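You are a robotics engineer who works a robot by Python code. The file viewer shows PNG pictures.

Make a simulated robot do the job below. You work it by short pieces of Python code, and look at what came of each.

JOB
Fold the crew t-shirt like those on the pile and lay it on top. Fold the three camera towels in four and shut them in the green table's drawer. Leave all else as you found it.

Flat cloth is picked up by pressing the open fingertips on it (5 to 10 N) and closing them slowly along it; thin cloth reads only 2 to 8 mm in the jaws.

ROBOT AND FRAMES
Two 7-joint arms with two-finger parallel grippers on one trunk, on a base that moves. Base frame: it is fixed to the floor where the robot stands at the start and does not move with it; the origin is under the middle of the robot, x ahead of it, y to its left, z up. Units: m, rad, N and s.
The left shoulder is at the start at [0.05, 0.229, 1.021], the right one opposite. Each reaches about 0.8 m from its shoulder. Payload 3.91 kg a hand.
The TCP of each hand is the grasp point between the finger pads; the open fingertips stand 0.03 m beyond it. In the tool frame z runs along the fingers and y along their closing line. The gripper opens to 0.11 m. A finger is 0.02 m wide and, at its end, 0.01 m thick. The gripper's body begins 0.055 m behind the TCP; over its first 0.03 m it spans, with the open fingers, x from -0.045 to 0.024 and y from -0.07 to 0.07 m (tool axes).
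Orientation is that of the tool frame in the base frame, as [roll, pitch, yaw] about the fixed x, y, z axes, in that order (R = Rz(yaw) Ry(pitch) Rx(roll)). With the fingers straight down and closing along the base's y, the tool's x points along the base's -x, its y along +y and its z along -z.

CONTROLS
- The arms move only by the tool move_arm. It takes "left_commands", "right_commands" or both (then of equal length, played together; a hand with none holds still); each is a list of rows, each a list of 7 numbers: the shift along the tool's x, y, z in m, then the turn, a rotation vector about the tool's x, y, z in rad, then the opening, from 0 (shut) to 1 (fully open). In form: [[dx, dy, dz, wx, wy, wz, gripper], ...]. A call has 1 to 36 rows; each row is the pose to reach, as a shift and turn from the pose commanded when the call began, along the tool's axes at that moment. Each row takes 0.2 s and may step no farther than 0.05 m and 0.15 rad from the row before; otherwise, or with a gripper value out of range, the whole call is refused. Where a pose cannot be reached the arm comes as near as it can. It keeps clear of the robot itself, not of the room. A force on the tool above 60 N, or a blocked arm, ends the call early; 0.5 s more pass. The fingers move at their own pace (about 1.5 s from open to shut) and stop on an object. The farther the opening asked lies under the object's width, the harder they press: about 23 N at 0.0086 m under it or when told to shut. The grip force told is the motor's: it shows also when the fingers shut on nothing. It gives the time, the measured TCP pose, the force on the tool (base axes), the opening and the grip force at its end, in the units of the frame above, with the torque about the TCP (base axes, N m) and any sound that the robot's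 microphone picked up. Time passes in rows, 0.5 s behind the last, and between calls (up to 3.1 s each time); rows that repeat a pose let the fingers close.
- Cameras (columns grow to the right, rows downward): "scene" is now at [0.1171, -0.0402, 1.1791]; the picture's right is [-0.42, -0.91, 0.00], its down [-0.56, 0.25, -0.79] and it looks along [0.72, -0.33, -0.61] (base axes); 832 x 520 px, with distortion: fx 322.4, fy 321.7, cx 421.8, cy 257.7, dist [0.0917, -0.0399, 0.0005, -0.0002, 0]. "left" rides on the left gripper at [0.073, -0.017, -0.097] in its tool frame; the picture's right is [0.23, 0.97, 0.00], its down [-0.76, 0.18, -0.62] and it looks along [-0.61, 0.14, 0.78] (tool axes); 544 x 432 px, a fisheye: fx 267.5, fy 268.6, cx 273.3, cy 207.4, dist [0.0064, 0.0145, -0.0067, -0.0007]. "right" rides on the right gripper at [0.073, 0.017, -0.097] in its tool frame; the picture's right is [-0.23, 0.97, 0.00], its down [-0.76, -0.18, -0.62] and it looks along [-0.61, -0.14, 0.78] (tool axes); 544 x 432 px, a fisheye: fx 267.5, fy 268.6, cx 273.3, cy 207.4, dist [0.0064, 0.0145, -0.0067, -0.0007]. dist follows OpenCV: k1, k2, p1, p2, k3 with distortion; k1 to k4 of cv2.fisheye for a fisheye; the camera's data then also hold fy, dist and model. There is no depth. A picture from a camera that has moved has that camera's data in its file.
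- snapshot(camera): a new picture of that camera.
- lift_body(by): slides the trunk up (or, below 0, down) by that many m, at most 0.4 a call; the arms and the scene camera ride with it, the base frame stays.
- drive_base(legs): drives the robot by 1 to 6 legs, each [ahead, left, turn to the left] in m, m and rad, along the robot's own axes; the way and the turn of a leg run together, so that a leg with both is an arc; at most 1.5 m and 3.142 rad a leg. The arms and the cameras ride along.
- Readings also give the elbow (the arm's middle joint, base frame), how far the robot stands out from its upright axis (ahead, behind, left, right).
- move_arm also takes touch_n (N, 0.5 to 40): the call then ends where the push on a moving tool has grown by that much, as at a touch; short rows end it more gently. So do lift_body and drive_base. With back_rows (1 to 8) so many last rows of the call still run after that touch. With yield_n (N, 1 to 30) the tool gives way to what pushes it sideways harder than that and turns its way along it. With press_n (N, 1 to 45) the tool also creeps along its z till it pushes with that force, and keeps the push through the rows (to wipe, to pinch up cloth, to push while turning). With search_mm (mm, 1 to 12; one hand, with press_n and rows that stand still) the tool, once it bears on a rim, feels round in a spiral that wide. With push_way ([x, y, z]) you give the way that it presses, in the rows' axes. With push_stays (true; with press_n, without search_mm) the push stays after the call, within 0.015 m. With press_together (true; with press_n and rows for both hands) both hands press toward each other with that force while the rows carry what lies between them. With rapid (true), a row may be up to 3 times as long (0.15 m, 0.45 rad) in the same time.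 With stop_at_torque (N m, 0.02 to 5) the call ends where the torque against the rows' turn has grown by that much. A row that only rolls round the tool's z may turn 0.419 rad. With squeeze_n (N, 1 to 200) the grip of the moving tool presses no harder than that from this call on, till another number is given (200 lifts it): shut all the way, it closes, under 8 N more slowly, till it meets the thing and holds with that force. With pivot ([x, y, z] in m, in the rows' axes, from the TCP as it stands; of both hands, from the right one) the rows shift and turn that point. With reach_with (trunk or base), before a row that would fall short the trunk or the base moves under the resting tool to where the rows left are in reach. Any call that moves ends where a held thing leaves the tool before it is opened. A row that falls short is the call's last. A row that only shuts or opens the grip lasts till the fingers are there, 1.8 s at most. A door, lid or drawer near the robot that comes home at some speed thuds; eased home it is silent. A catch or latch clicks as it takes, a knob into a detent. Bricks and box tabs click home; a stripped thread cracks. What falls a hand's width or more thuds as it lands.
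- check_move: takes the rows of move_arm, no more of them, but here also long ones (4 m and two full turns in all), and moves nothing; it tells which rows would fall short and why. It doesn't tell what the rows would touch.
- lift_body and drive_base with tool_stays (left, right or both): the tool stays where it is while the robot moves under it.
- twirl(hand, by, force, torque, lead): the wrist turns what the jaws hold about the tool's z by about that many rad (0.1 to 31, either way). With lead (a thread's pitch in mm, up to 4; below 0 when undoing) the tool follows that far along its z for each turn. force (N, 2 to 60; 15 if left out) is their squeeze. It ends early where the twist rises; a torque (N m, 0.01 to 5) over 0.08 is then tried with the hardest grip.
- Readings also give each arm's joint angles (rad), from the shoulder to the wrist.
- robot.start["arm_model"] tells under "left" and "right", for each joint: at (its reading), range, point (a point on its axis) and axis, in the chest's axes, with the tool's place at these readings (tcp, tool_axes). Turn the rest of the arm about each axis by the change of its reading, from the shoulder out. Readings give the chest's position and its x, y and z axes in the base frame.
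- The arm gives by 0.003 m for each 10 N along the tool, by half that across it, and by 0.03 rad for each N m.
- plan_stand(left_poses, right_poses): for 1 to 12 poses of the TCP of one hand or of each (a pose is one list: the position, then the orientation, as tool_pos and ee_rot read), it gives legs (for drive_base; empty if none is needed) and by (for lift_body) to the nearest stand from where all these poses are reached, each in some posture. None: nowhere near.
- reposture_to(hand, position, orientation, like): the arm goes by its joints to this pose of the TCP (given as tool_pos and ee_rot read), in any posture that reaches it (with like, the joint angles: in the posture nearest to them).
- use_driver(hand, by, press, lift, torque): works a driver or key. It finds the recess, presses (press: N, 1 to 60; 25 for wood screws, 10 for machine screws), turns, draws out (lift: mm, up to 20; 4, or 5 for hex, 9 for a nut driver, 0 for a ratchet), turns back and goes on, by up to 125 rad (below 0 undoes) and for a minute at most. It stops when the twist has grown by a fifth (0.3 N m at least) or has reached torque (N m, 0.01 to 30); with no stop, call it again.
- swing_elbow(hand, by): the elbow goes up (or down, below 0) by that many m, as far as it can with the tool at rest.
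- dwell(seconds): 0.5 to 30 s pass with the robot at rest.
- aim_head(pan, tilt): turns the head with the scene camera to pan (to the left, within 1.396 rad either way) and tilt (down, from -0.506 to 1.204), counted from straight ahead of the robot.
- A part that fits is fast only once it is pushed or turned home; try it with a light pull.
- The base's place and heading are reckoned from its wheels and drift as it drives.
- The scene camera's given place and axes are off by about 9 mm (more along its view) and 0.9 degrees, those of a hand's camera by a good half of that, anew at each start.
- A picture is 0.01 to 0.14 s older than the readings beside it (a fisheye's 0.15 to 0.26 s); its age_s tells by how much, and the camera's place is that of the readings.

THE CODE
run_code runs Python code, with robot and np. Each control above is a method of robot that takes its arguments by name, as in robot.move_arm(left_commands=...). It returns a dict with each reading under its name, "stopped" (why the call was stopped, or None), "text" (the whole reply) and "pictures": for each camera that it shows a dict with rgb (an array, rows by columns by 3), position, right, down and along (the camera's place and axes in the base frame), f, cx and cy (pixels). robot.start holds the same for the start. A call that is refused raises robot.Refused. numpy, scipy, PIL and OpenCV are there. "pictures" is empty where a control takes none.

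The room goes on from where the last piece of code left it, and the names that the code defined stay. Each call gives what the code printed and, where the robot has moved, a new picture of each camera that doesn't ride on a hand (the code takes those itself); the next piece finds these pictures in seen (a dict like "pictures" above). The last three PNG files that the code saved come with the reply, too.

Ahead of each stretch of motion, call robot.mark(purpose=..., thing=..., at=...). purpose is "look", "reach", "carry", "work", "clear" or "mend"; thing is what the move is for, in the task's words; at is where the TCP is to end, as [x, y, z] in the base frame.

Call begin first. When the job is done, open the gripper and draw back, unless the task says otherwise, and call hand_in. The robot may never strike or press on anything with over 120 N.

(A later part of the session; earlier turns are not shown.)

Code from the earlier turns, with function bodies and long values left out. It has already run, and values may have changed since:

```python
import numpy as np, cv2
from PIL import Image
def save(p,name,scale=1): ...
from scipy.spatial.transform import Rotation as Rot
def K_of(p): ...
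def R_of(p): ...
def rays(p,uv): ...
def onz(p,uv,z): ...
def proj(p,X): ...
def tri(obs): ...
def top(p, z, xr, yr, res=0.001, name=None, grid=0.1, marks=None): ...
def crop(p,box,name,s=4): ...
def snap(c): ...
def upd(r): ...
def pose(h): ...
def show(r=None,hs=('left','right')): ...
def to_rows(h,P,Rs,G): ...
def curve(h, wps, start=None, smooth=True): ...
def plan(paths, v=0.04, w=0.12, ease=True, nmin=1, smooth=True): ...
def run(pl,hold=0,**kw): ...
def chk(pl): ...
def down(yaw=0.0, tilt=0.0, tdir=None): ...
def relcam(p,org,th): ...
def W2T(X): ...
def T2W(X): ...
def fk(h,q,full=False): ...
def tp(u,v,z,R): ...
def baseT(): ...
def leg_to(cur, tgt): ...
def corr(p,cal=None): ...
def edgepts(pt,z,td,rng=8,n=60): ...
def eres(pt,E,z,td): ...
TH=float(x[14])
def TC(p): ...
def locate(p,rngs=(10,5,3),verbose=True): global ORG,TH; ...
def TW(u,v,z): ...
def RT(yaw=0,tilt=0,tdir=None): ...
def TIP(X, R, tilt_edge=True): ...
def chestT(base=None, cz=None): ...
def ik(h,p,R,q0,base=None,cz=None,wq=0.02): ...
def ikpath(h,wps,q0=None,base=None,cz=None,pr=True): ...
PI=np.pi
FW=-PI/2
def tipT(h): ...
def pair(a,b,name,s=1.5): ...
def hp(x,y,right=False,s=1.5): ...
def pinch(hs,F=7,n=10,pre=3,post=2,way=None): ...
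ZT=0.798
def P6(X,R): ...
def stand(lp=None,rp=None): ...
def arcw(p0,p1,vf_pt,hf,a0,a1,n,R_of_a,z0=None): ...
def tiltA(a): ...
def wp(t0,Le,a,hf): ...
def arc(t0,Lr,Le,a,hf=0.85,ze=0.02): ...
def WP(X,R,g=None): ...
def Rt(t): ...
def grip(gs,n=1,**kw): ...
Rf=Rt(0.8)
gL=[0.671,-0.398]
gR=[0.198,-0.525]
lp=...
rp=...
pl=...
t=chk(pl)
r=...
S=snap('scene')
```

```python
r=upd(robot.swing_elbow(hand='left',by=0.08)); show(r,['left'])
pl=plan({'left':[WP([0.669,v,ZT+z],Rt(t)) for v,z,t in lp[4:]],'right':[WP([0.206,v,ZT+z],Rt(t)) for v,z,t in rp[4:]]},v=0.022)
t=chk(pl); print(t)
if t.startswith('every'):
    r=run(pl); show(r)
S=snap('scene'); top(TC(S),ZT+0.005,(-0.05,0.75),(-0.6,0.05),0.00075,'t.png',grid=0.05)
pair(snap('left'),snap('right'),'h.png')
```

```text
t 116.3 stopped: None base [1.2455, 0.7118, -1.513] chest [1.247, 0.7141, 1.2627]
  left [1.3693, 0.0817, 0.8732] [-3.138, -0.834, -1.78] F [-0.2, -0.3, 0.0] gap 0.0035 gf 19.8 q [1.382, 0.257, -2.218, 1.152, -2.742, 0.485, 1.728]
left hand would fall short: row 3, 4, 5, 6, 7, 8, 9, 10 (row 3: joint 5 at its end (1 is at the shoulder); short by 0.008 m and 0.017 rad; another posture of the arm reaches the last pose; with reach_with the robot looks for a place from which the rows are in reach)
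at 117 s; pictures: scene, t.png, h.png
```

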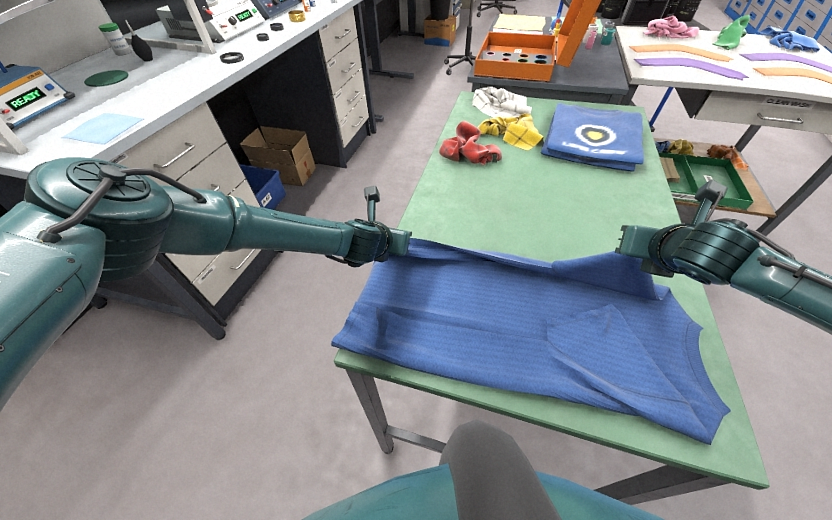

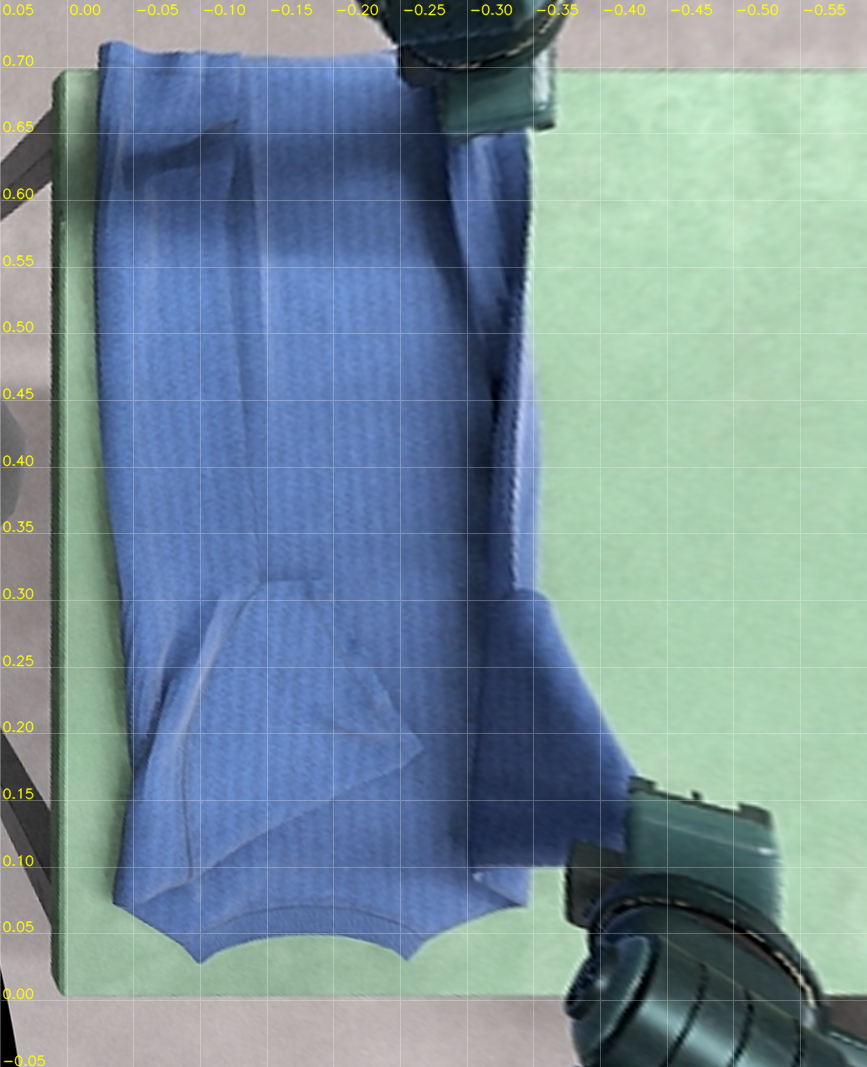

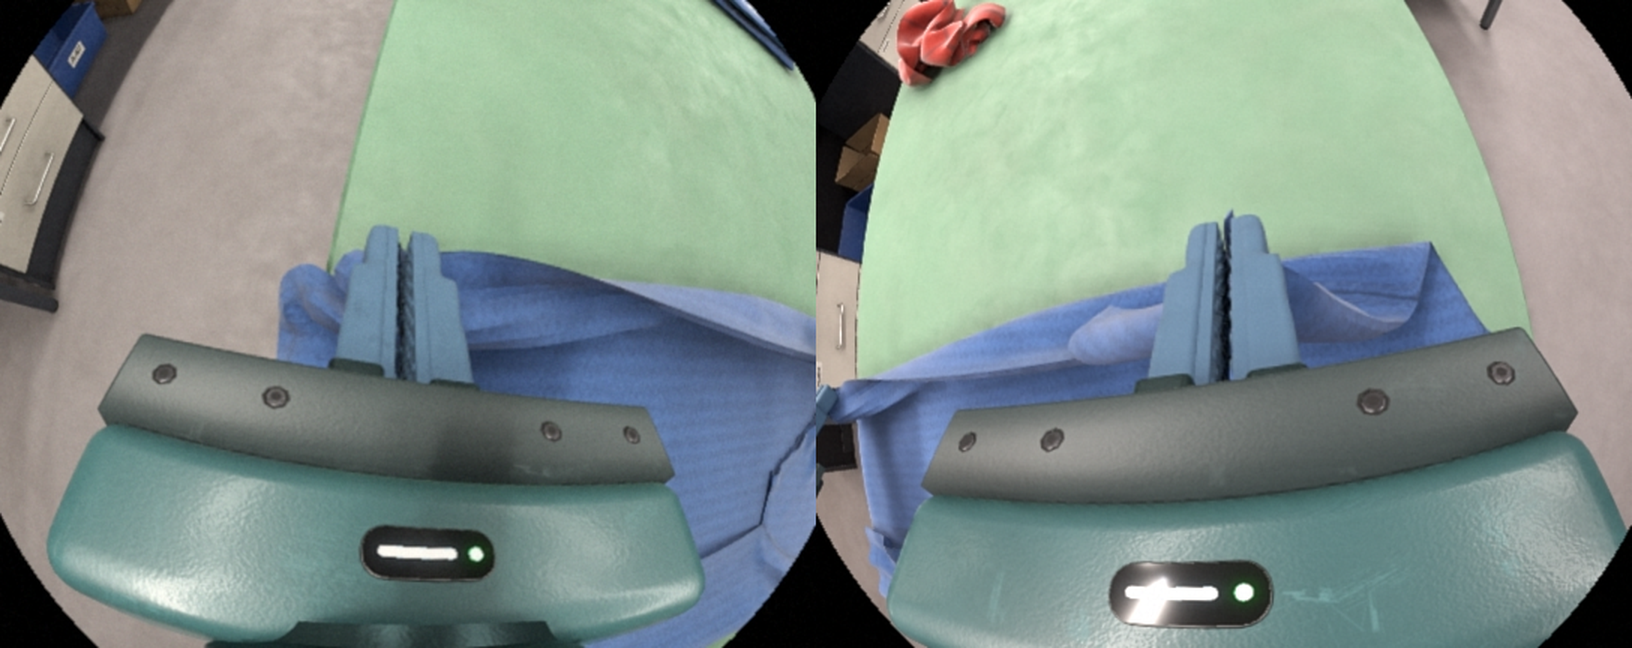

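```python
for tl in [0.8,0.72,0.65,0.55]:
    pl=plan({'left':[WP([0.669,v,ZT+z],Rt(tl)) for v,z,t in lp[4:]],'right':[WP([0.206,v,ZT+z],Rt(t)) for v,z,t in rp[4:]]},v=0.022)
    t=chk(pl); print(tl,t)
    if t.startswith('every'):
        r=run(pl); show(r); break
S=snap('scene'); top(TC(S),ZT+0.005,(-0.05,0.75),(-0.6,0.05),0.00075,'t.png',grid=0.05)
pair(snap('left'),snap('right'),'h.png')
```

```text
0.8 every row is in reach
t 119.0 stopped: None base [1.2455, 0.7118, -1.513] chest [1.2468, 0.7141, 1.2628]
  left [1.3768, 0.1308, 0.8461] [3.141, -0.799, -1.77] F [-0.6, -0.5, 0.5] gap 0.0035 gf 20.3 q [1.147, 0.426, -1.874, 1.318, -2.854, 0.649, 1.477]
  right [0.9402, 0.3056, 0.8456] [-3.138, -0.998, -1.771] F [-0.1, -0.2, 0.1] gap 0.0032 gf 16.1 q [0.094, 1.072, -1.035, 1.972, -0.524, -1.028, -1.314]
at 119 s; pictures: scene, t.png, h.png
```

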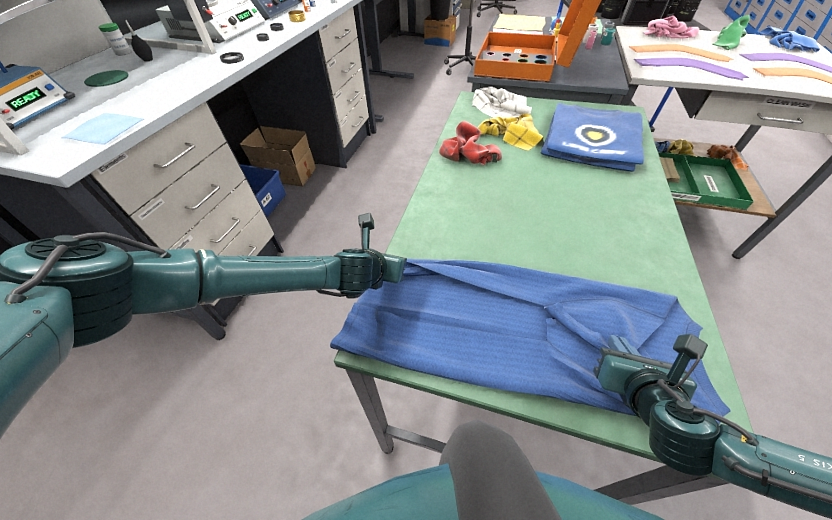

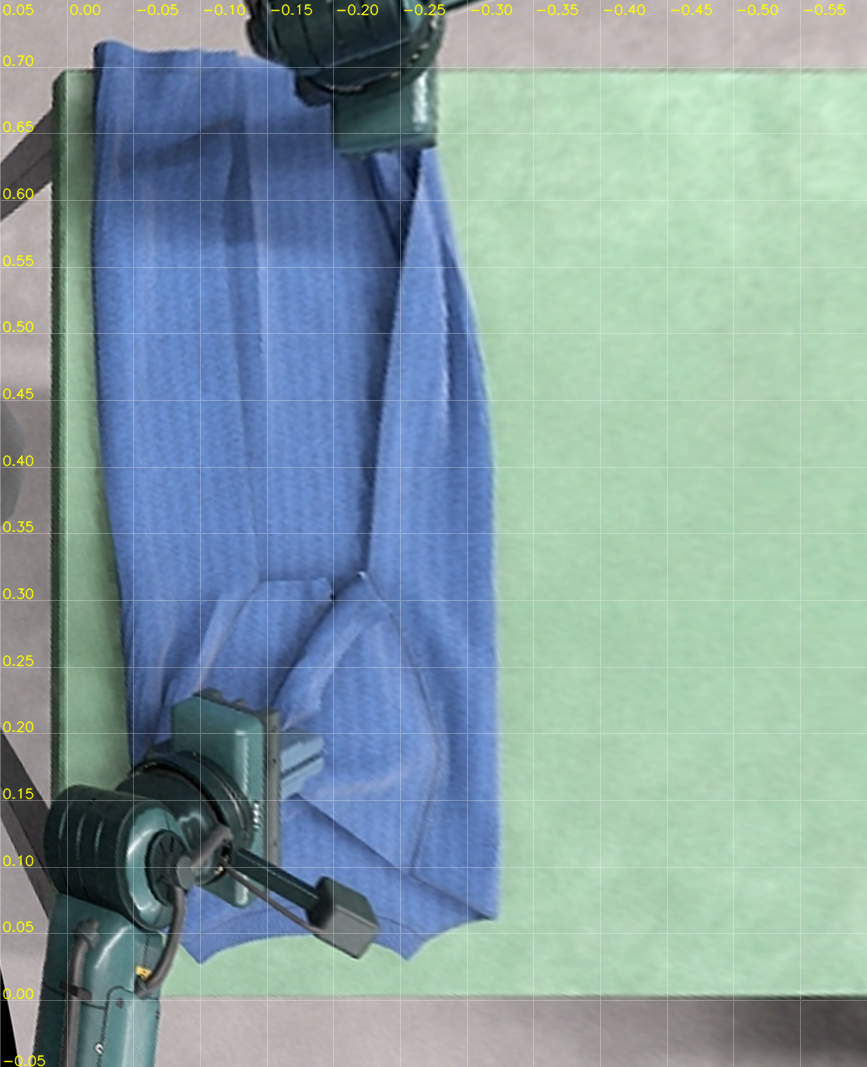

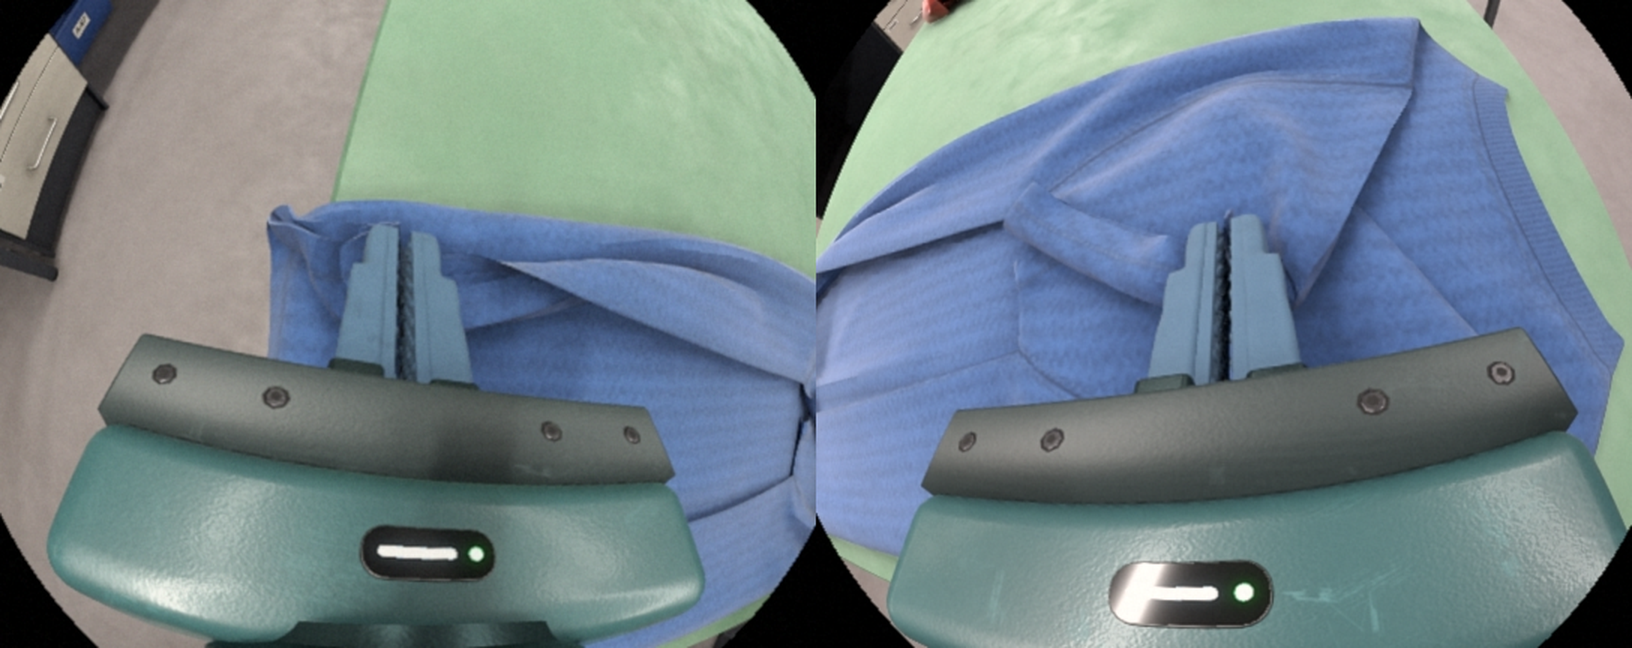

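```python
pl=plan({'left':[WP([0.669,-0.24,ZT+0.027],Rt(0.75))],'right':[WP([0.208,-0.15,ZT+0.03],Rt(0.9))]},v=0.01); r=run(pl)
robot.mark(purpose='clear',thing='crew t-shirt',at=list(TIP([0.208,-0.2,ZT+0.07],Rt(0.5))))
r=grip({'left':0.32,'right':0.4})
pl=plan({'left':[WP([0.669,-0.245,ZT+0.05],Rt(0.6)),WP([0.665,-0.275,ZT+0.07],Rt(0.45))],'right':[WP([0.208,-0.158,ZT+0.055],Rt(0.7)),WP([0.208,-0.21,ZT+0.07],Rt(0.45))]},v=0.025)
print(chk(pl)); r=run(pl); show(r)
S=snap('scene'); top(TC(S),ZT+0.005,(-0.05,0.75),(-0.6,0.05),0.00075,'t.png',grid=0.05)
L=snap('left'); R=snap('right'); pair(L,R,'h.png')
```

```text
every row is in reach
t 126.9 stopped: None base [1.2455, 0.7118, -1.513] chest [1.2469, 0.7142, 1.2623]
  left [1.3656, 0.0889, 0.8945] [-3.14, -0.45, -1.777] F [0.1, -0.3, 0.5] gap 0.0355 gf 0.0 q [1.381, 0.237, -1.951, 1.016, -1.841, 0.749, 0.742]
  right [0.9295, 0.2445, 0.8953] [-3.142, -0.45, -1.78] F [-0.1, 0.1, 0.1] gap 0.0435 gf 0.1 q [0.536, 1.107, -0.969, 1.901, 0.654, -1.14, -2.035]
at 127 s; pictures: scene, t.png, h.png
```

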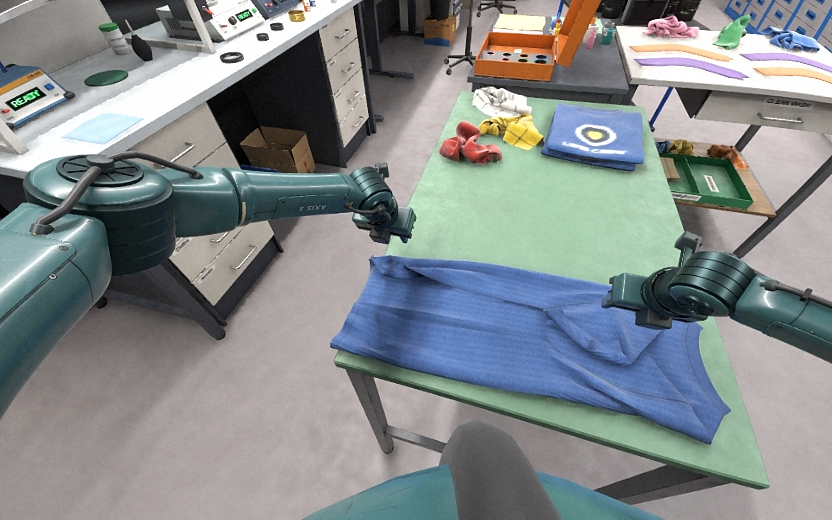

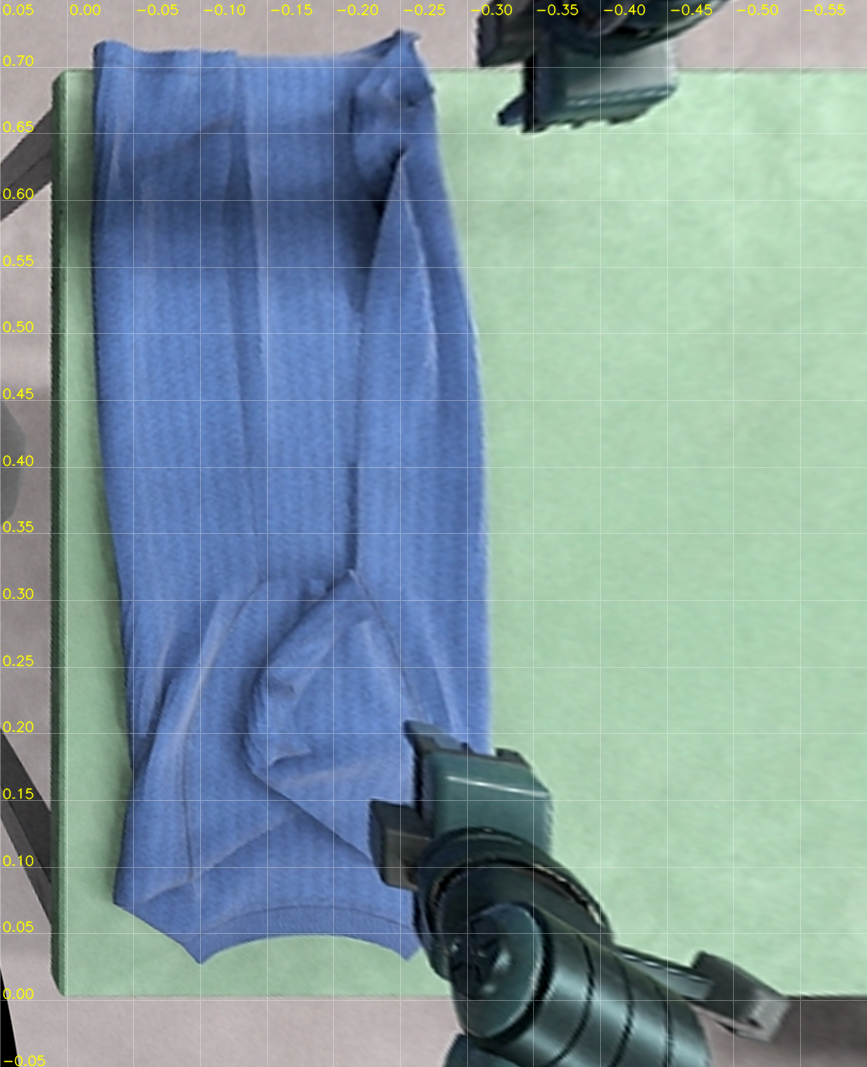

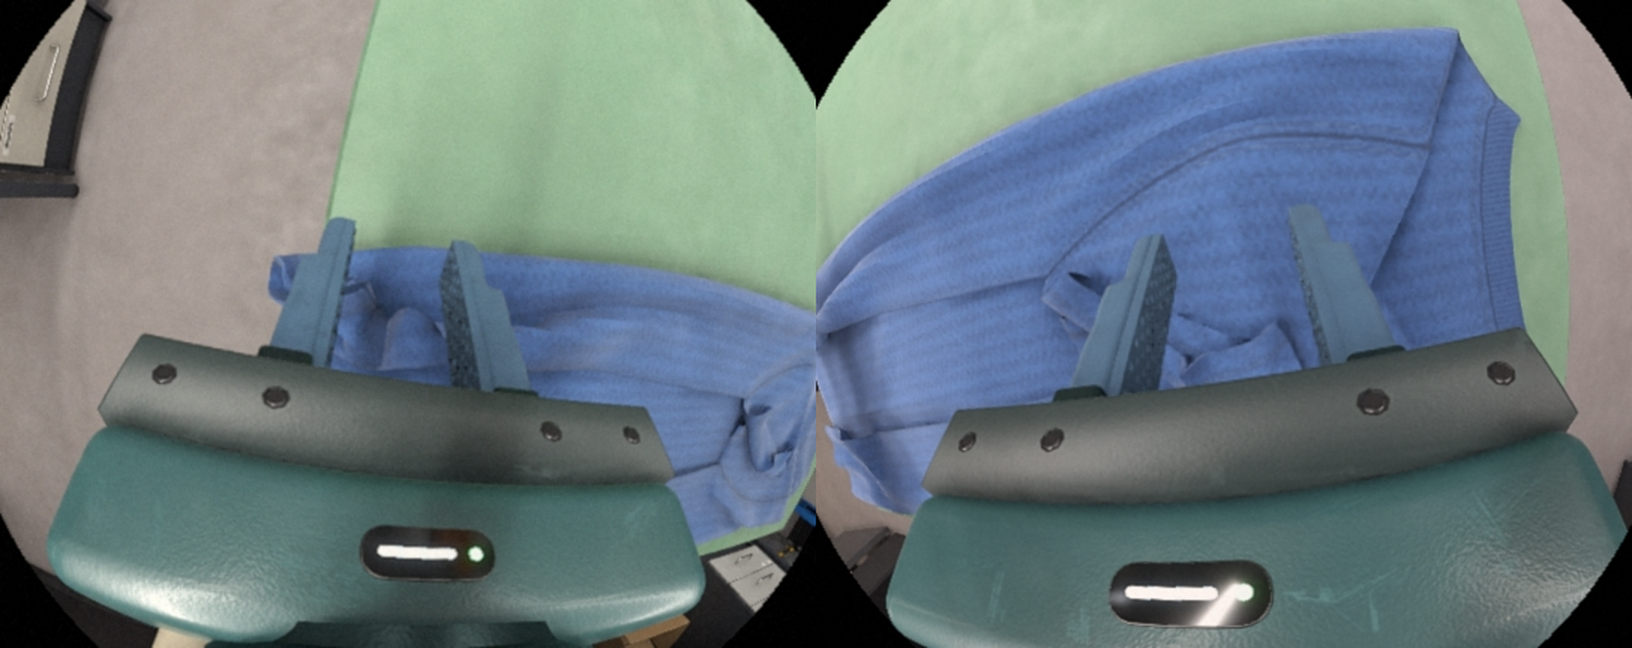

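```python
crop(S,(320,225,470,335),'c.png',8); crop(S,(520,270,740,420),'c2.png',6)
a=top(TC(L),ZT+0.012,(0.55,0.8),(-0.37,-0.12),0.0004,grid=0.05); b=top(TC(R),ZT+0.012,(0.1,0.35),(-0.33,-0.08),0.0004,grid=0.05)
n=min(len(a),len(b)); Image.fromarray(np.hstack([a[:n],b[:n]])).save('t2.png')
```

```text
at 127 s; pictures: c.png, c2.png, t2.png
```

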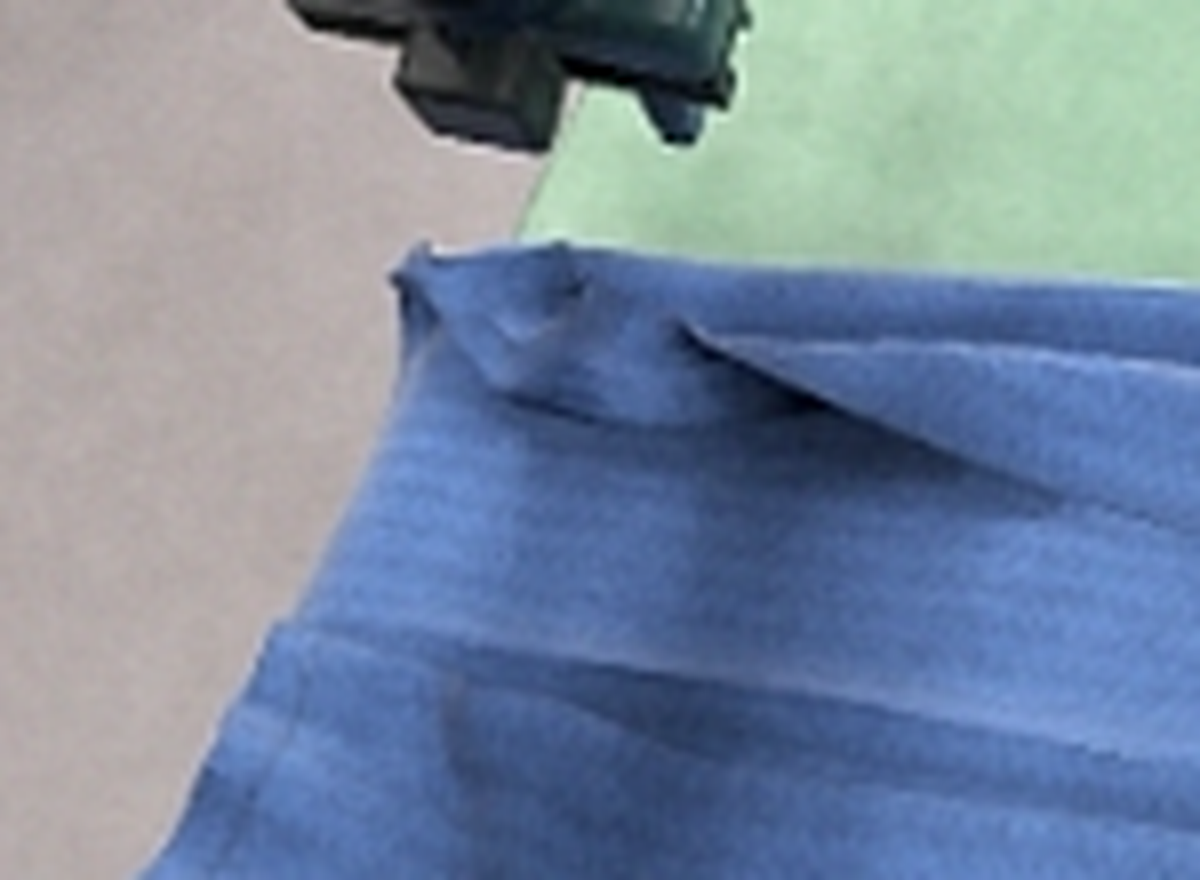

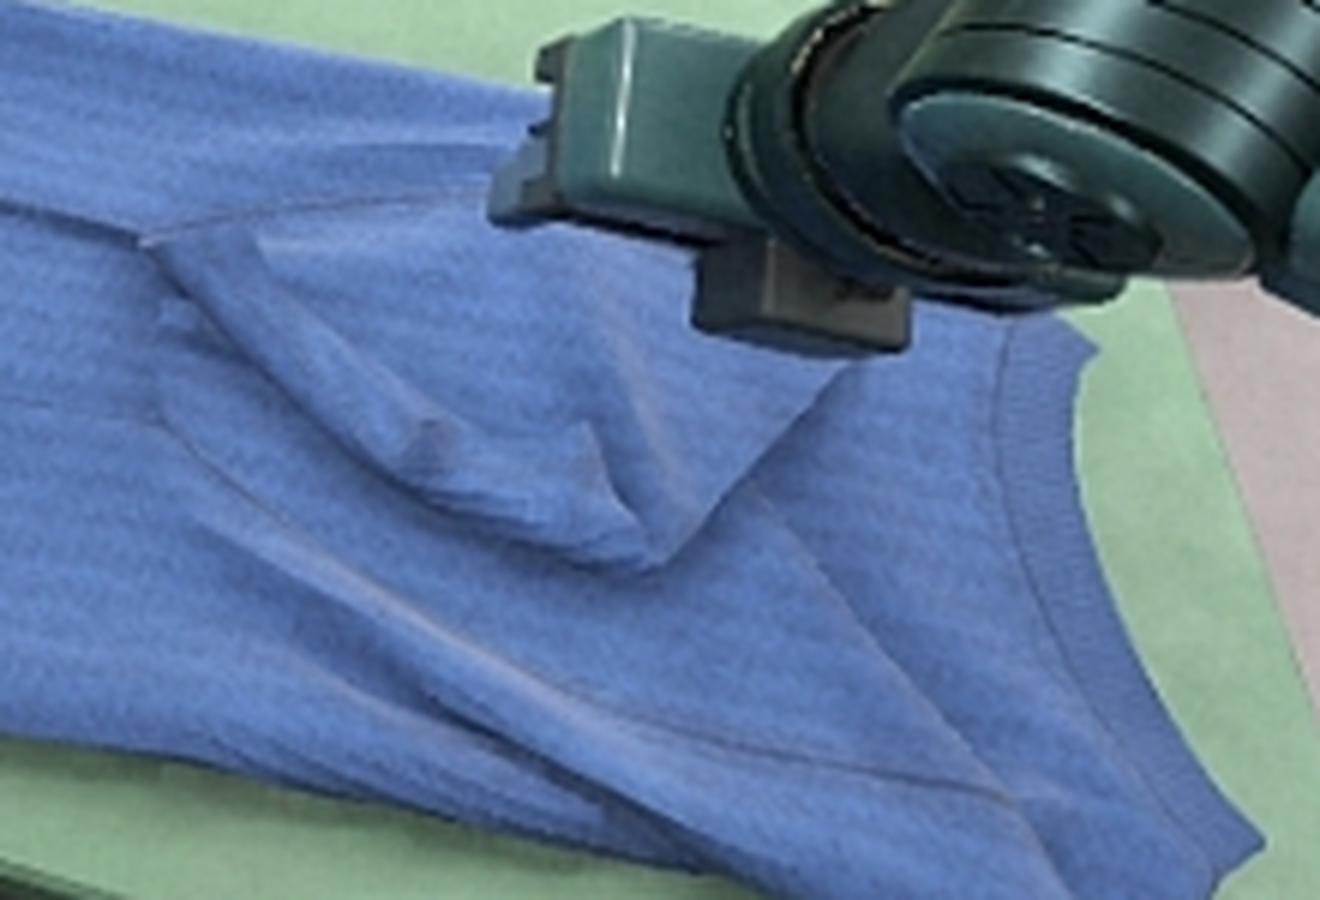

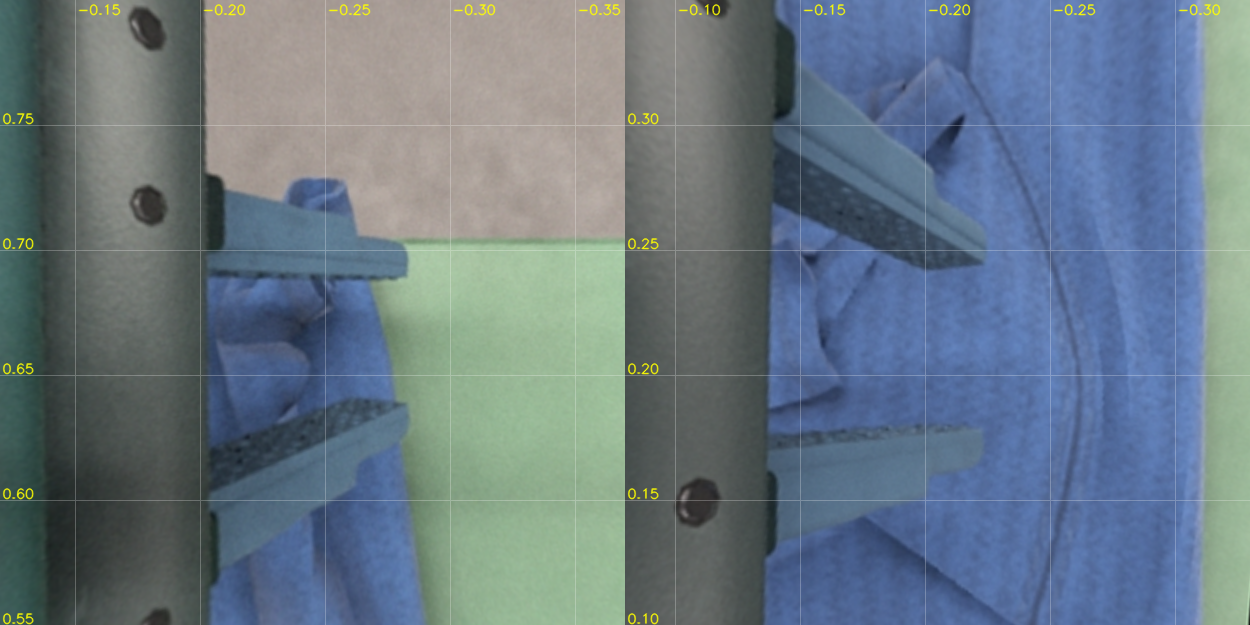

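```python
robot.mark(purpose='work',thing='crew t-shirt: smooth the folded side',at=list(TIP([0.22,-0.09,ZT+0.02],Rt(0.3))))
R3=Rt(0.3)
pl=plan({'left':[WP([0.67,-0.277,ZT+0.035],R3),WP([0.67,-0.265,ZT+0.021],R3),WP([0.668,-0.24,ZT+0.02],R3),WP([0.666,-0.21,ZT+0.02],R3)],
         'right':[WP([0.218,-0.205,ZT+0.032],R3),WP([0.218,-0.19,ZT+0.018],R3),WP([0.22,-0.16,ZT+0.017],R3),WP([0.222,-0.125,ZT+0.017],R3)]},v=0.014)
print(chk(pl)); r=run(pl); show(r)
S=snap('scene'); top(TC(S),ZT+0.005,(-0.05,0.75),(-0.6,0.05),0.00075,'t.png',grid=0.05)
L=snap('left'); R=snap('right'); pair(L,R,'h.png')
```

```text
every row is in reach
t 129.4 stopped: None base [1.2455, 0.7118, -1.513] chest [1.2468, 0.7142, 1.2625]
  left [1.3785, 0.1487, 0.8469] [3.136, -0.304, -1.776] F [-0.1, -0.3, 0.8] gap 0.0357 gf 0.1 q [1.344, 0.293, -2.019, 1.14, -1.813, 0.78, 0.789]
  right [0.9604, 0.3213, 0.8435] [-3.142, -0.309, -1.775] F [-0.2, -0.1, 0.0] gap 0.0435 gf 0.1 q [0.41, 1.094, -1.04, 1.99, 0.609, -1.159, -1.922]
at 130 s; pictures: scene, t.png, h.png
```

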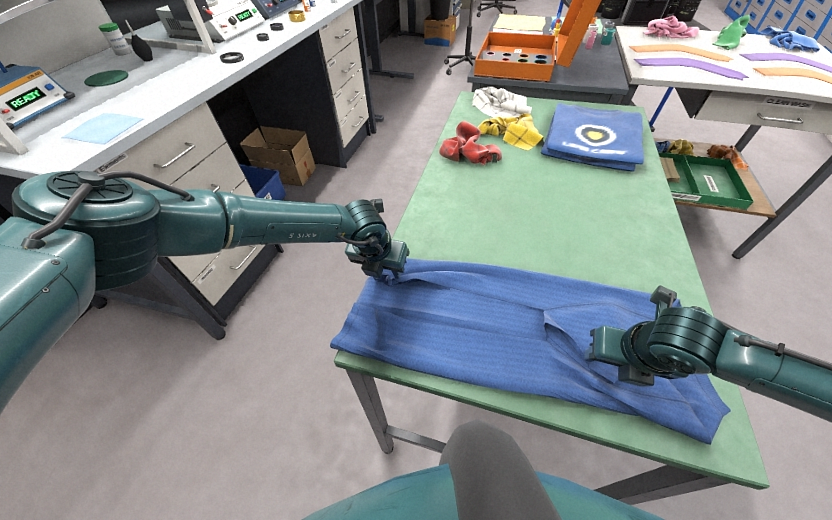

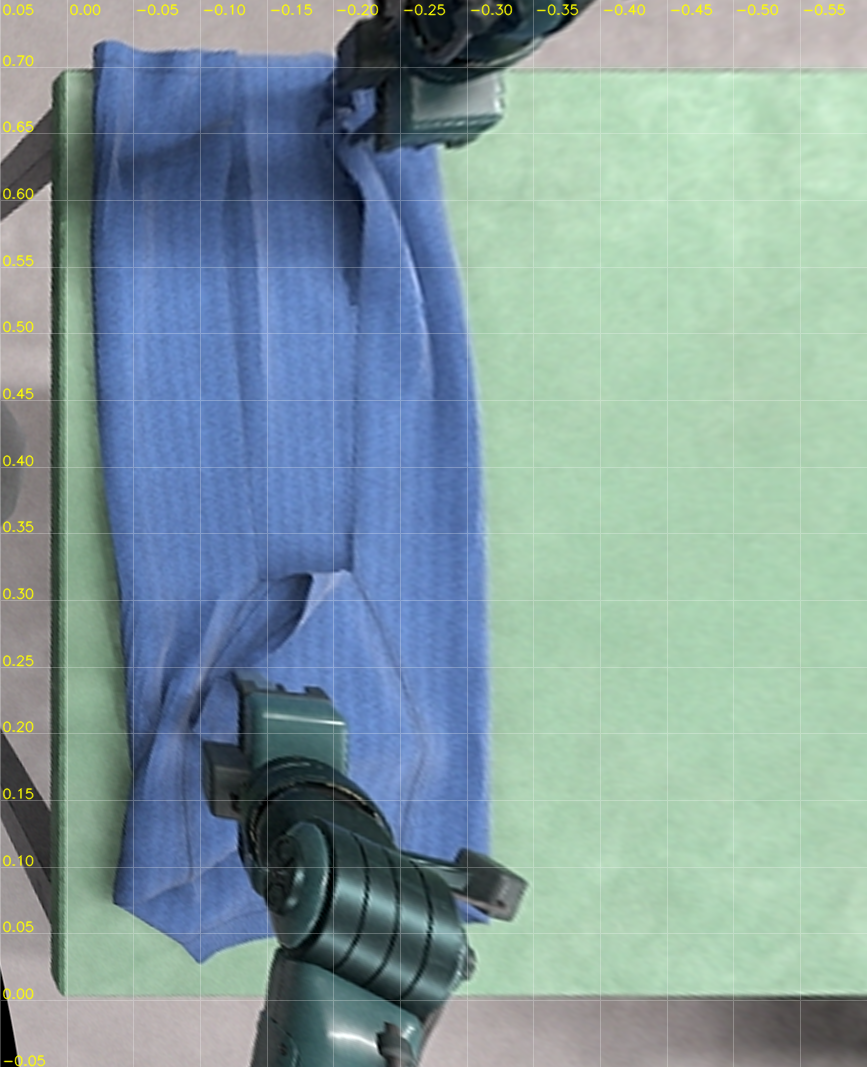

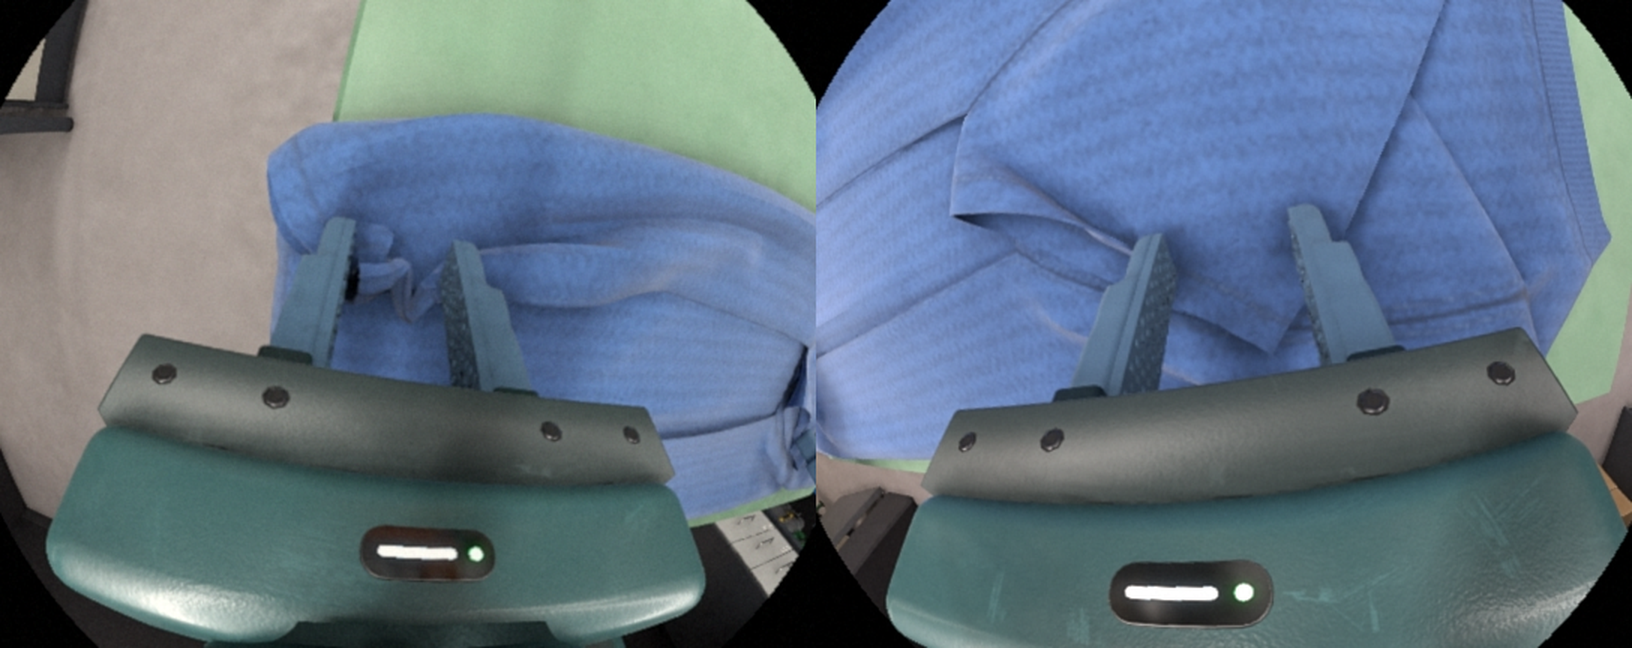

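```python
pl=plan({'left':[WP([0.666,-0.185,ZT+0.021],R3),WP([0.666,-0.16,ZT+0.026],R3),WP([0.666,-0.13,ZT+0.07],R3)],
         'right':[WP([0.245,-0.115,ZT+0.019],R3),WP([0.26,-0.095,ZT+0.028],R3),WP([0.24,-0.085,ZT+0.08],Rt(0.1))]},v=0.016)
print(chk(pl)); r=run(pl); show(r)
S=snap('scene'); top(TC(S),ZT+0.005,(-0.05,0.75),(-0.6,0.05),0.00075,'t.png',grid=0.05)
L=snap('left'); R=snap('right'); pair(L,R,'h.png')
```

```text
every row is in reach
t 131.8 stopped: None base [1.2455, 0.7118, -1.513] chest [1.2469, 0.7142, 1.2625]
  left [1.3936, 0.2271, 0.8963] [-3.14, -0.304, -1.768] F [0.4, 0.0, -0.2] gap 0.0355 gf 0.2 q [1.48, 0.518, -2.054, 1.656, -2.026, 0.899, 1.119]
  right [0.985, 0.3502, 0.9083] [-3.138, -0.094, -1.77] F [-0.1, 0.1, 0.0] gap 0.0435 gf 0.0 q [0.524, 1.126, -0.97, 2.135, 0.946, -1.424, -1.967]
at 132 s; pictures: scene, t.png, h.png
```

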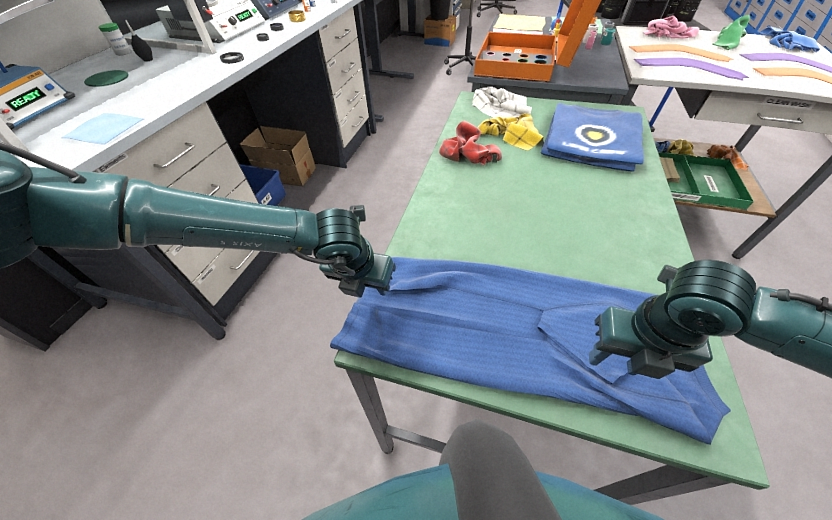

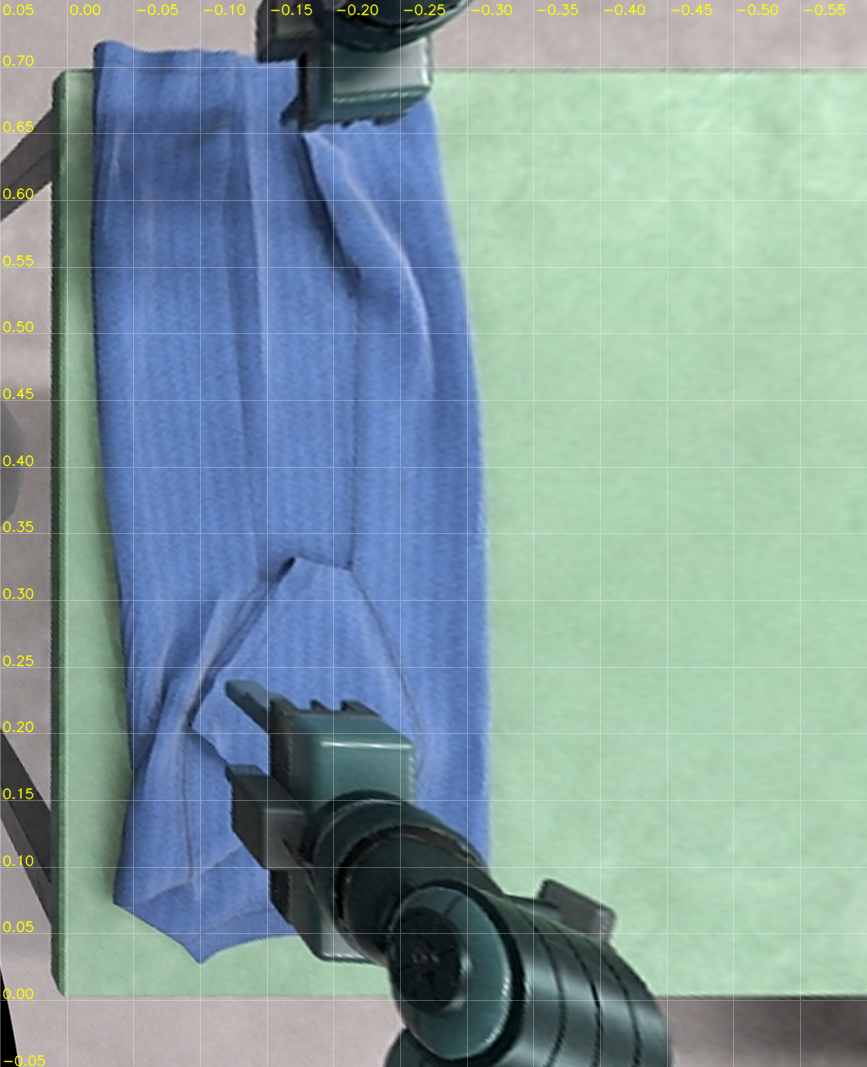

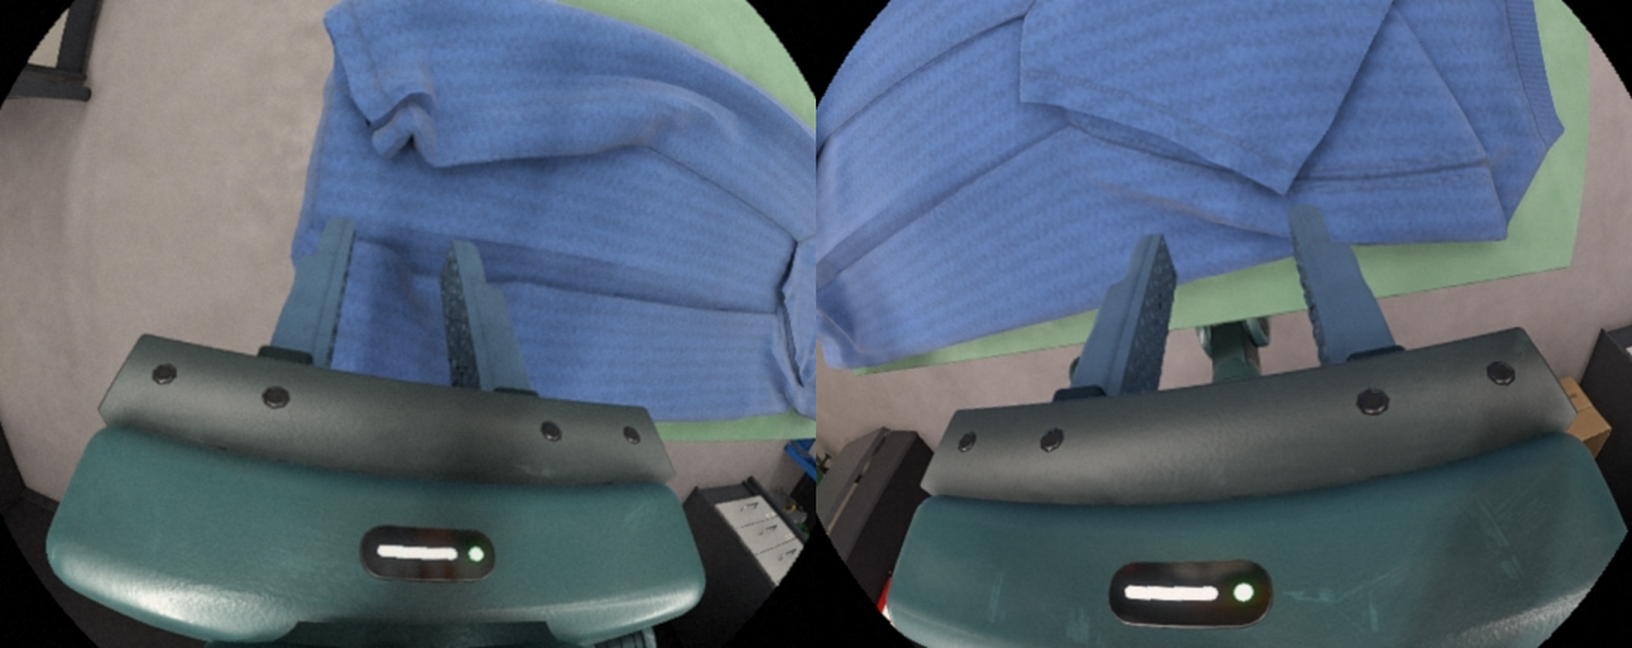

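```python
def asnow(base,p,R,cz=None):
    # express a world target as it would lie relative to the robot if it stood at base (table frame)
    cp,cR=chestT(base,cz); np_,nR=chestT()
    return np_+nR.apply(cR.inv().apply(p-cp)), nR*cR.inv()*R
def chkseq(seq,full=False):
    # seq: list of (base,cz,left(p,R,g) or None,right(p,R,g) or None)
    args={}
    for k,h in((2,'left'),(3,'right')):
        if seq[0][k] is None: continue
        X=[asnow(s[0],s[k][0],s[k][1],s[1]) for s in seq]
        args[h+'_commands']=to_rows(h,[a[0] for a in X],[a[1] for a in X],[s[k][2] if s[k][2] is not None else 0.3 for s in seq])
    try: return robot.check_move(**args)['text']
    except robot.Refused as e: return 'REFUSED '+str(e)
def Rl(a,f=0.0,yaw=PI/2):
    # lean a about the v axis (a>0: tips toward -u), after a forward lean f
    return Rot.from_euler('z',TH)*Rot.from_euler('y',a)*down(yaw,f,FW)
print(Rl(0.9).apply([0,0,1]),W2T(T2W([0,0,0])+Rl(0.9).apply([0,0,1])))
def foldseq(b0,b1,a0,a1,f,cz=None):
    s=[]
    def two(u,z,a,b,dv=0): return (b,cz,WP([u,-0.235+dv,ZT+z],Rl(a,f),0.3),WP([u,-0.05+dv,ZT+z],Rl(a,f),0.3))
    s.append(two(0.68,0.07,a0*0.6,b0)); s.append(two(0.70,0.0,a0,b0)); s.append(two(0.62,0.12,a0*0.5,b0)); s.append(two(0.55,0.16,0.1,b0))
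    du=b1[0]-b0[0]
    s.append(two(0.55+du,0.16,0.1,b1,-0.02)); s.append(two(0.16,0.1,a1*0.5,b1,-0.02)); s.append(two(0.10,0.025,a1,b1,-0.03))
    return s
for hd in [-75,-90,-105,-120]:
  for u0 in [0.65,0.8]:
    for f in [0,0.4]:
        b0=[u0,0.33,np.radians(hd)]; b1=[u0-0.35,0.33,np.radians(hd)]
        print(hd,u0,f,chkseq(foldseq(b0,b1,0.85,-0.6,f))[:330])
```

```text
[-0.76737283  0.1572895  -0.62160997] [-7.83326910e-01  9.50013231e-18 -6.21609968e-01]
-75 0.65 0 left hand would fall short: row 1, 2, 3, 4, 5, 6, 7 (row 1: the arm is stretched; short by 0.01 m and 0.017 rad; no clear posture reaches the last pose from here; it does with the base 0.318 m ahead and -0.318 to the left; with reach_with the robot looks for a place from which the rows are in reach)
-75 0.65 0.4 left hand would fall short: row 4, 5, 6, 7 (row 4: joint 2 at its end (1 is at the shoulder); short by 0.016 m and 0.052 rad; no clear posture reaches the last pose from here; it does with the base 0.0 m ahead and -0.3 to the left and the trunk moved by -0.15; with reach_with the robot looks for a place from which the rows are i
-75 0.8 0 left hand would fall short: row 1, 2, 3, 4, 5, 6, 7 (row 1: joint 2 at its end (1 is at the shoulder); short by 0.07 m and 0.105 rad; no clear posture reaches the last pose from here; it does with the base 0.0 m ahead and -0.45 to the left and the trunk moved by -0.3; with reach_with the robot looks for a place from which the ro
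-75 0.8 0.4 left hand would fall short: row 2, 3, 4, 5, 6, 7 (row 2: the arm would meet the robot's body; short by 0.034 m and 0.14 rad; no clear posture reaches the last pose from here; it does with the base 0.0 m ahead and -0.45 to the left; with reach_with the robot looks for a place from which the rows are in reach)
right hand would fal
-90 0.65 0 left hand would fall short: row 5, 6, 7 (row 5: joint 2 at its end (1 is at the shoulder); short by 0.016 m and 0.0 rad; no clear posture reaches the last pose from here; it does with the base 0.212 m ahead and -0.212 to the left; with reach_with the robot looks for a place from which the rows are in reach)
right hand would fall
-90 0.65 0.4 left hand would fall short: row 6, 7 (row 6: joint 2 at its end (1 is at the shoulder); short by 0.039 m and 0.209 rad; no clear posture reaches the last pose from here; it does with the base 0.141 m ahead and -0.141 to the left and the trunk moved by -0.15; with reach_with the robot looks for a place from which the rows are in 
-90 0.8 0 left hand would fall short: row 2, 3, 4, 5, 6, 7 (row 2: joint 4 at its end (1 is at the shoulder); short by 0.036 m and 0.157 rad; no clear posture reaches the last pose from here; it does with the base 0.318 m ahead and -0.318 to the left; with reach_with the robot looks for a place from which the rows are in reach)
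right hand
-90 0.8 0.4 left hand would fall short: row 4, 5, 6, 7 (row 4: joint 2 at its end (1 is at the shoulder); short by 0.048 m and 0.175 rad; no clear posture reaches the last pose from here; it does with the base 0.318 m ahead and -0.318 to the left; with reach_with the robot looks for a place from which the rows are in reach)
right hand would
-105 0.65 0 left hand would fall short: row 6, 7 (row 6: joint 4 at its end (1 is at the shoulder); short by 0.034 m and 0.175 rad; no clear posture reaches the last pose from here; it does with the base 0.141 m ahead and -0.141 to the left and the trunk moved by -0.15; with reach_with the robot looks for a place from which the rows are in 
-105 0.65 0.4 left hand would fall short: row 7 (row 7: joint 2 at its end (1 is at the shoulder); short by 0.088 m and 0.262 rad; no clear posture reaches the last pose from here; it does with the base 0.071 m ahead and -0.071 to the left and the trunk moved by -0.3; with reach_with the robot looks for a place from which the rows are in reac
-105 0.8 0 left hand would fall short: row 4, 5, 6, 7 (row 4: the arm is stretched; short by 0.029 m and 0.105 rad; no clear posture reaches the last pose from here; it does with the base 0.212 m ahead and -0.212 to the left and the trunk moved by -0.15; with reach_with the robot looks for a place from which the rows are in reach)
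right ha
-105 0.8 0.4 left hand would fall short: row 6, 7 (row 6: joint 2 at its end (1 is at the shoulder); short by 0.072 m and 0.349 rad; no clear posture reaches the last pose from here; it does with the base 0.212 m ahead and -0.212 to the left; with reach_with the robot looks for a place from which the rows are in reach)
right hand would fall 
-120 0.65 0 left hand would fall short: row 7 (row 7: the arm is stretched; short by 0.088 m and 0.262 rad; no clear posture reaches the last pose from here; it does with the base 0.2 m ahead and 0.0 to the left; with reach_with the robot looks for a place from which the rows are in reach)
right hand would fall short: row 1, 2, 3, 7 (row 1:
-120 0.65 0.4 left hand would fall short: row 7 (row 7: the arm is stretched; short by 0.041 m and 0.122 rad; the last pose is in reach with the trunk moved by -0.2 m; with reach_with the robot looks for a place from which the rows are in reach)
right hand would fall short: row 1, 2, 3 (row 1: the arm would meet the robot's body; short by 0.0
-120 0.8 0 left hand would fall short: row 6, 7 (row 6: the arm is stretched; short by 0.066 m and 0.349 rad; no clear posture reaches the last pose from here; it does with the base 0.3 m ahead and 0.0 to the left and the trunk moved by -0.15; with reach_with the robot looks for a place from which the rows are in reach)
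right hand would fa
-120 0.8 0.4 left hand would fall short: row 6, 7 (row 6: the arm is stretched; short by 0.026 m and 0.122 rad; no clear posture reaches the last pose from here; it does with the base 0.141 m ahead and -0.141 to the left and the trunk moved by -0.15; with reach_with the robot looks for a place from which the rows are in reach)
right hand wou
at 132 s; pictures: scene
```

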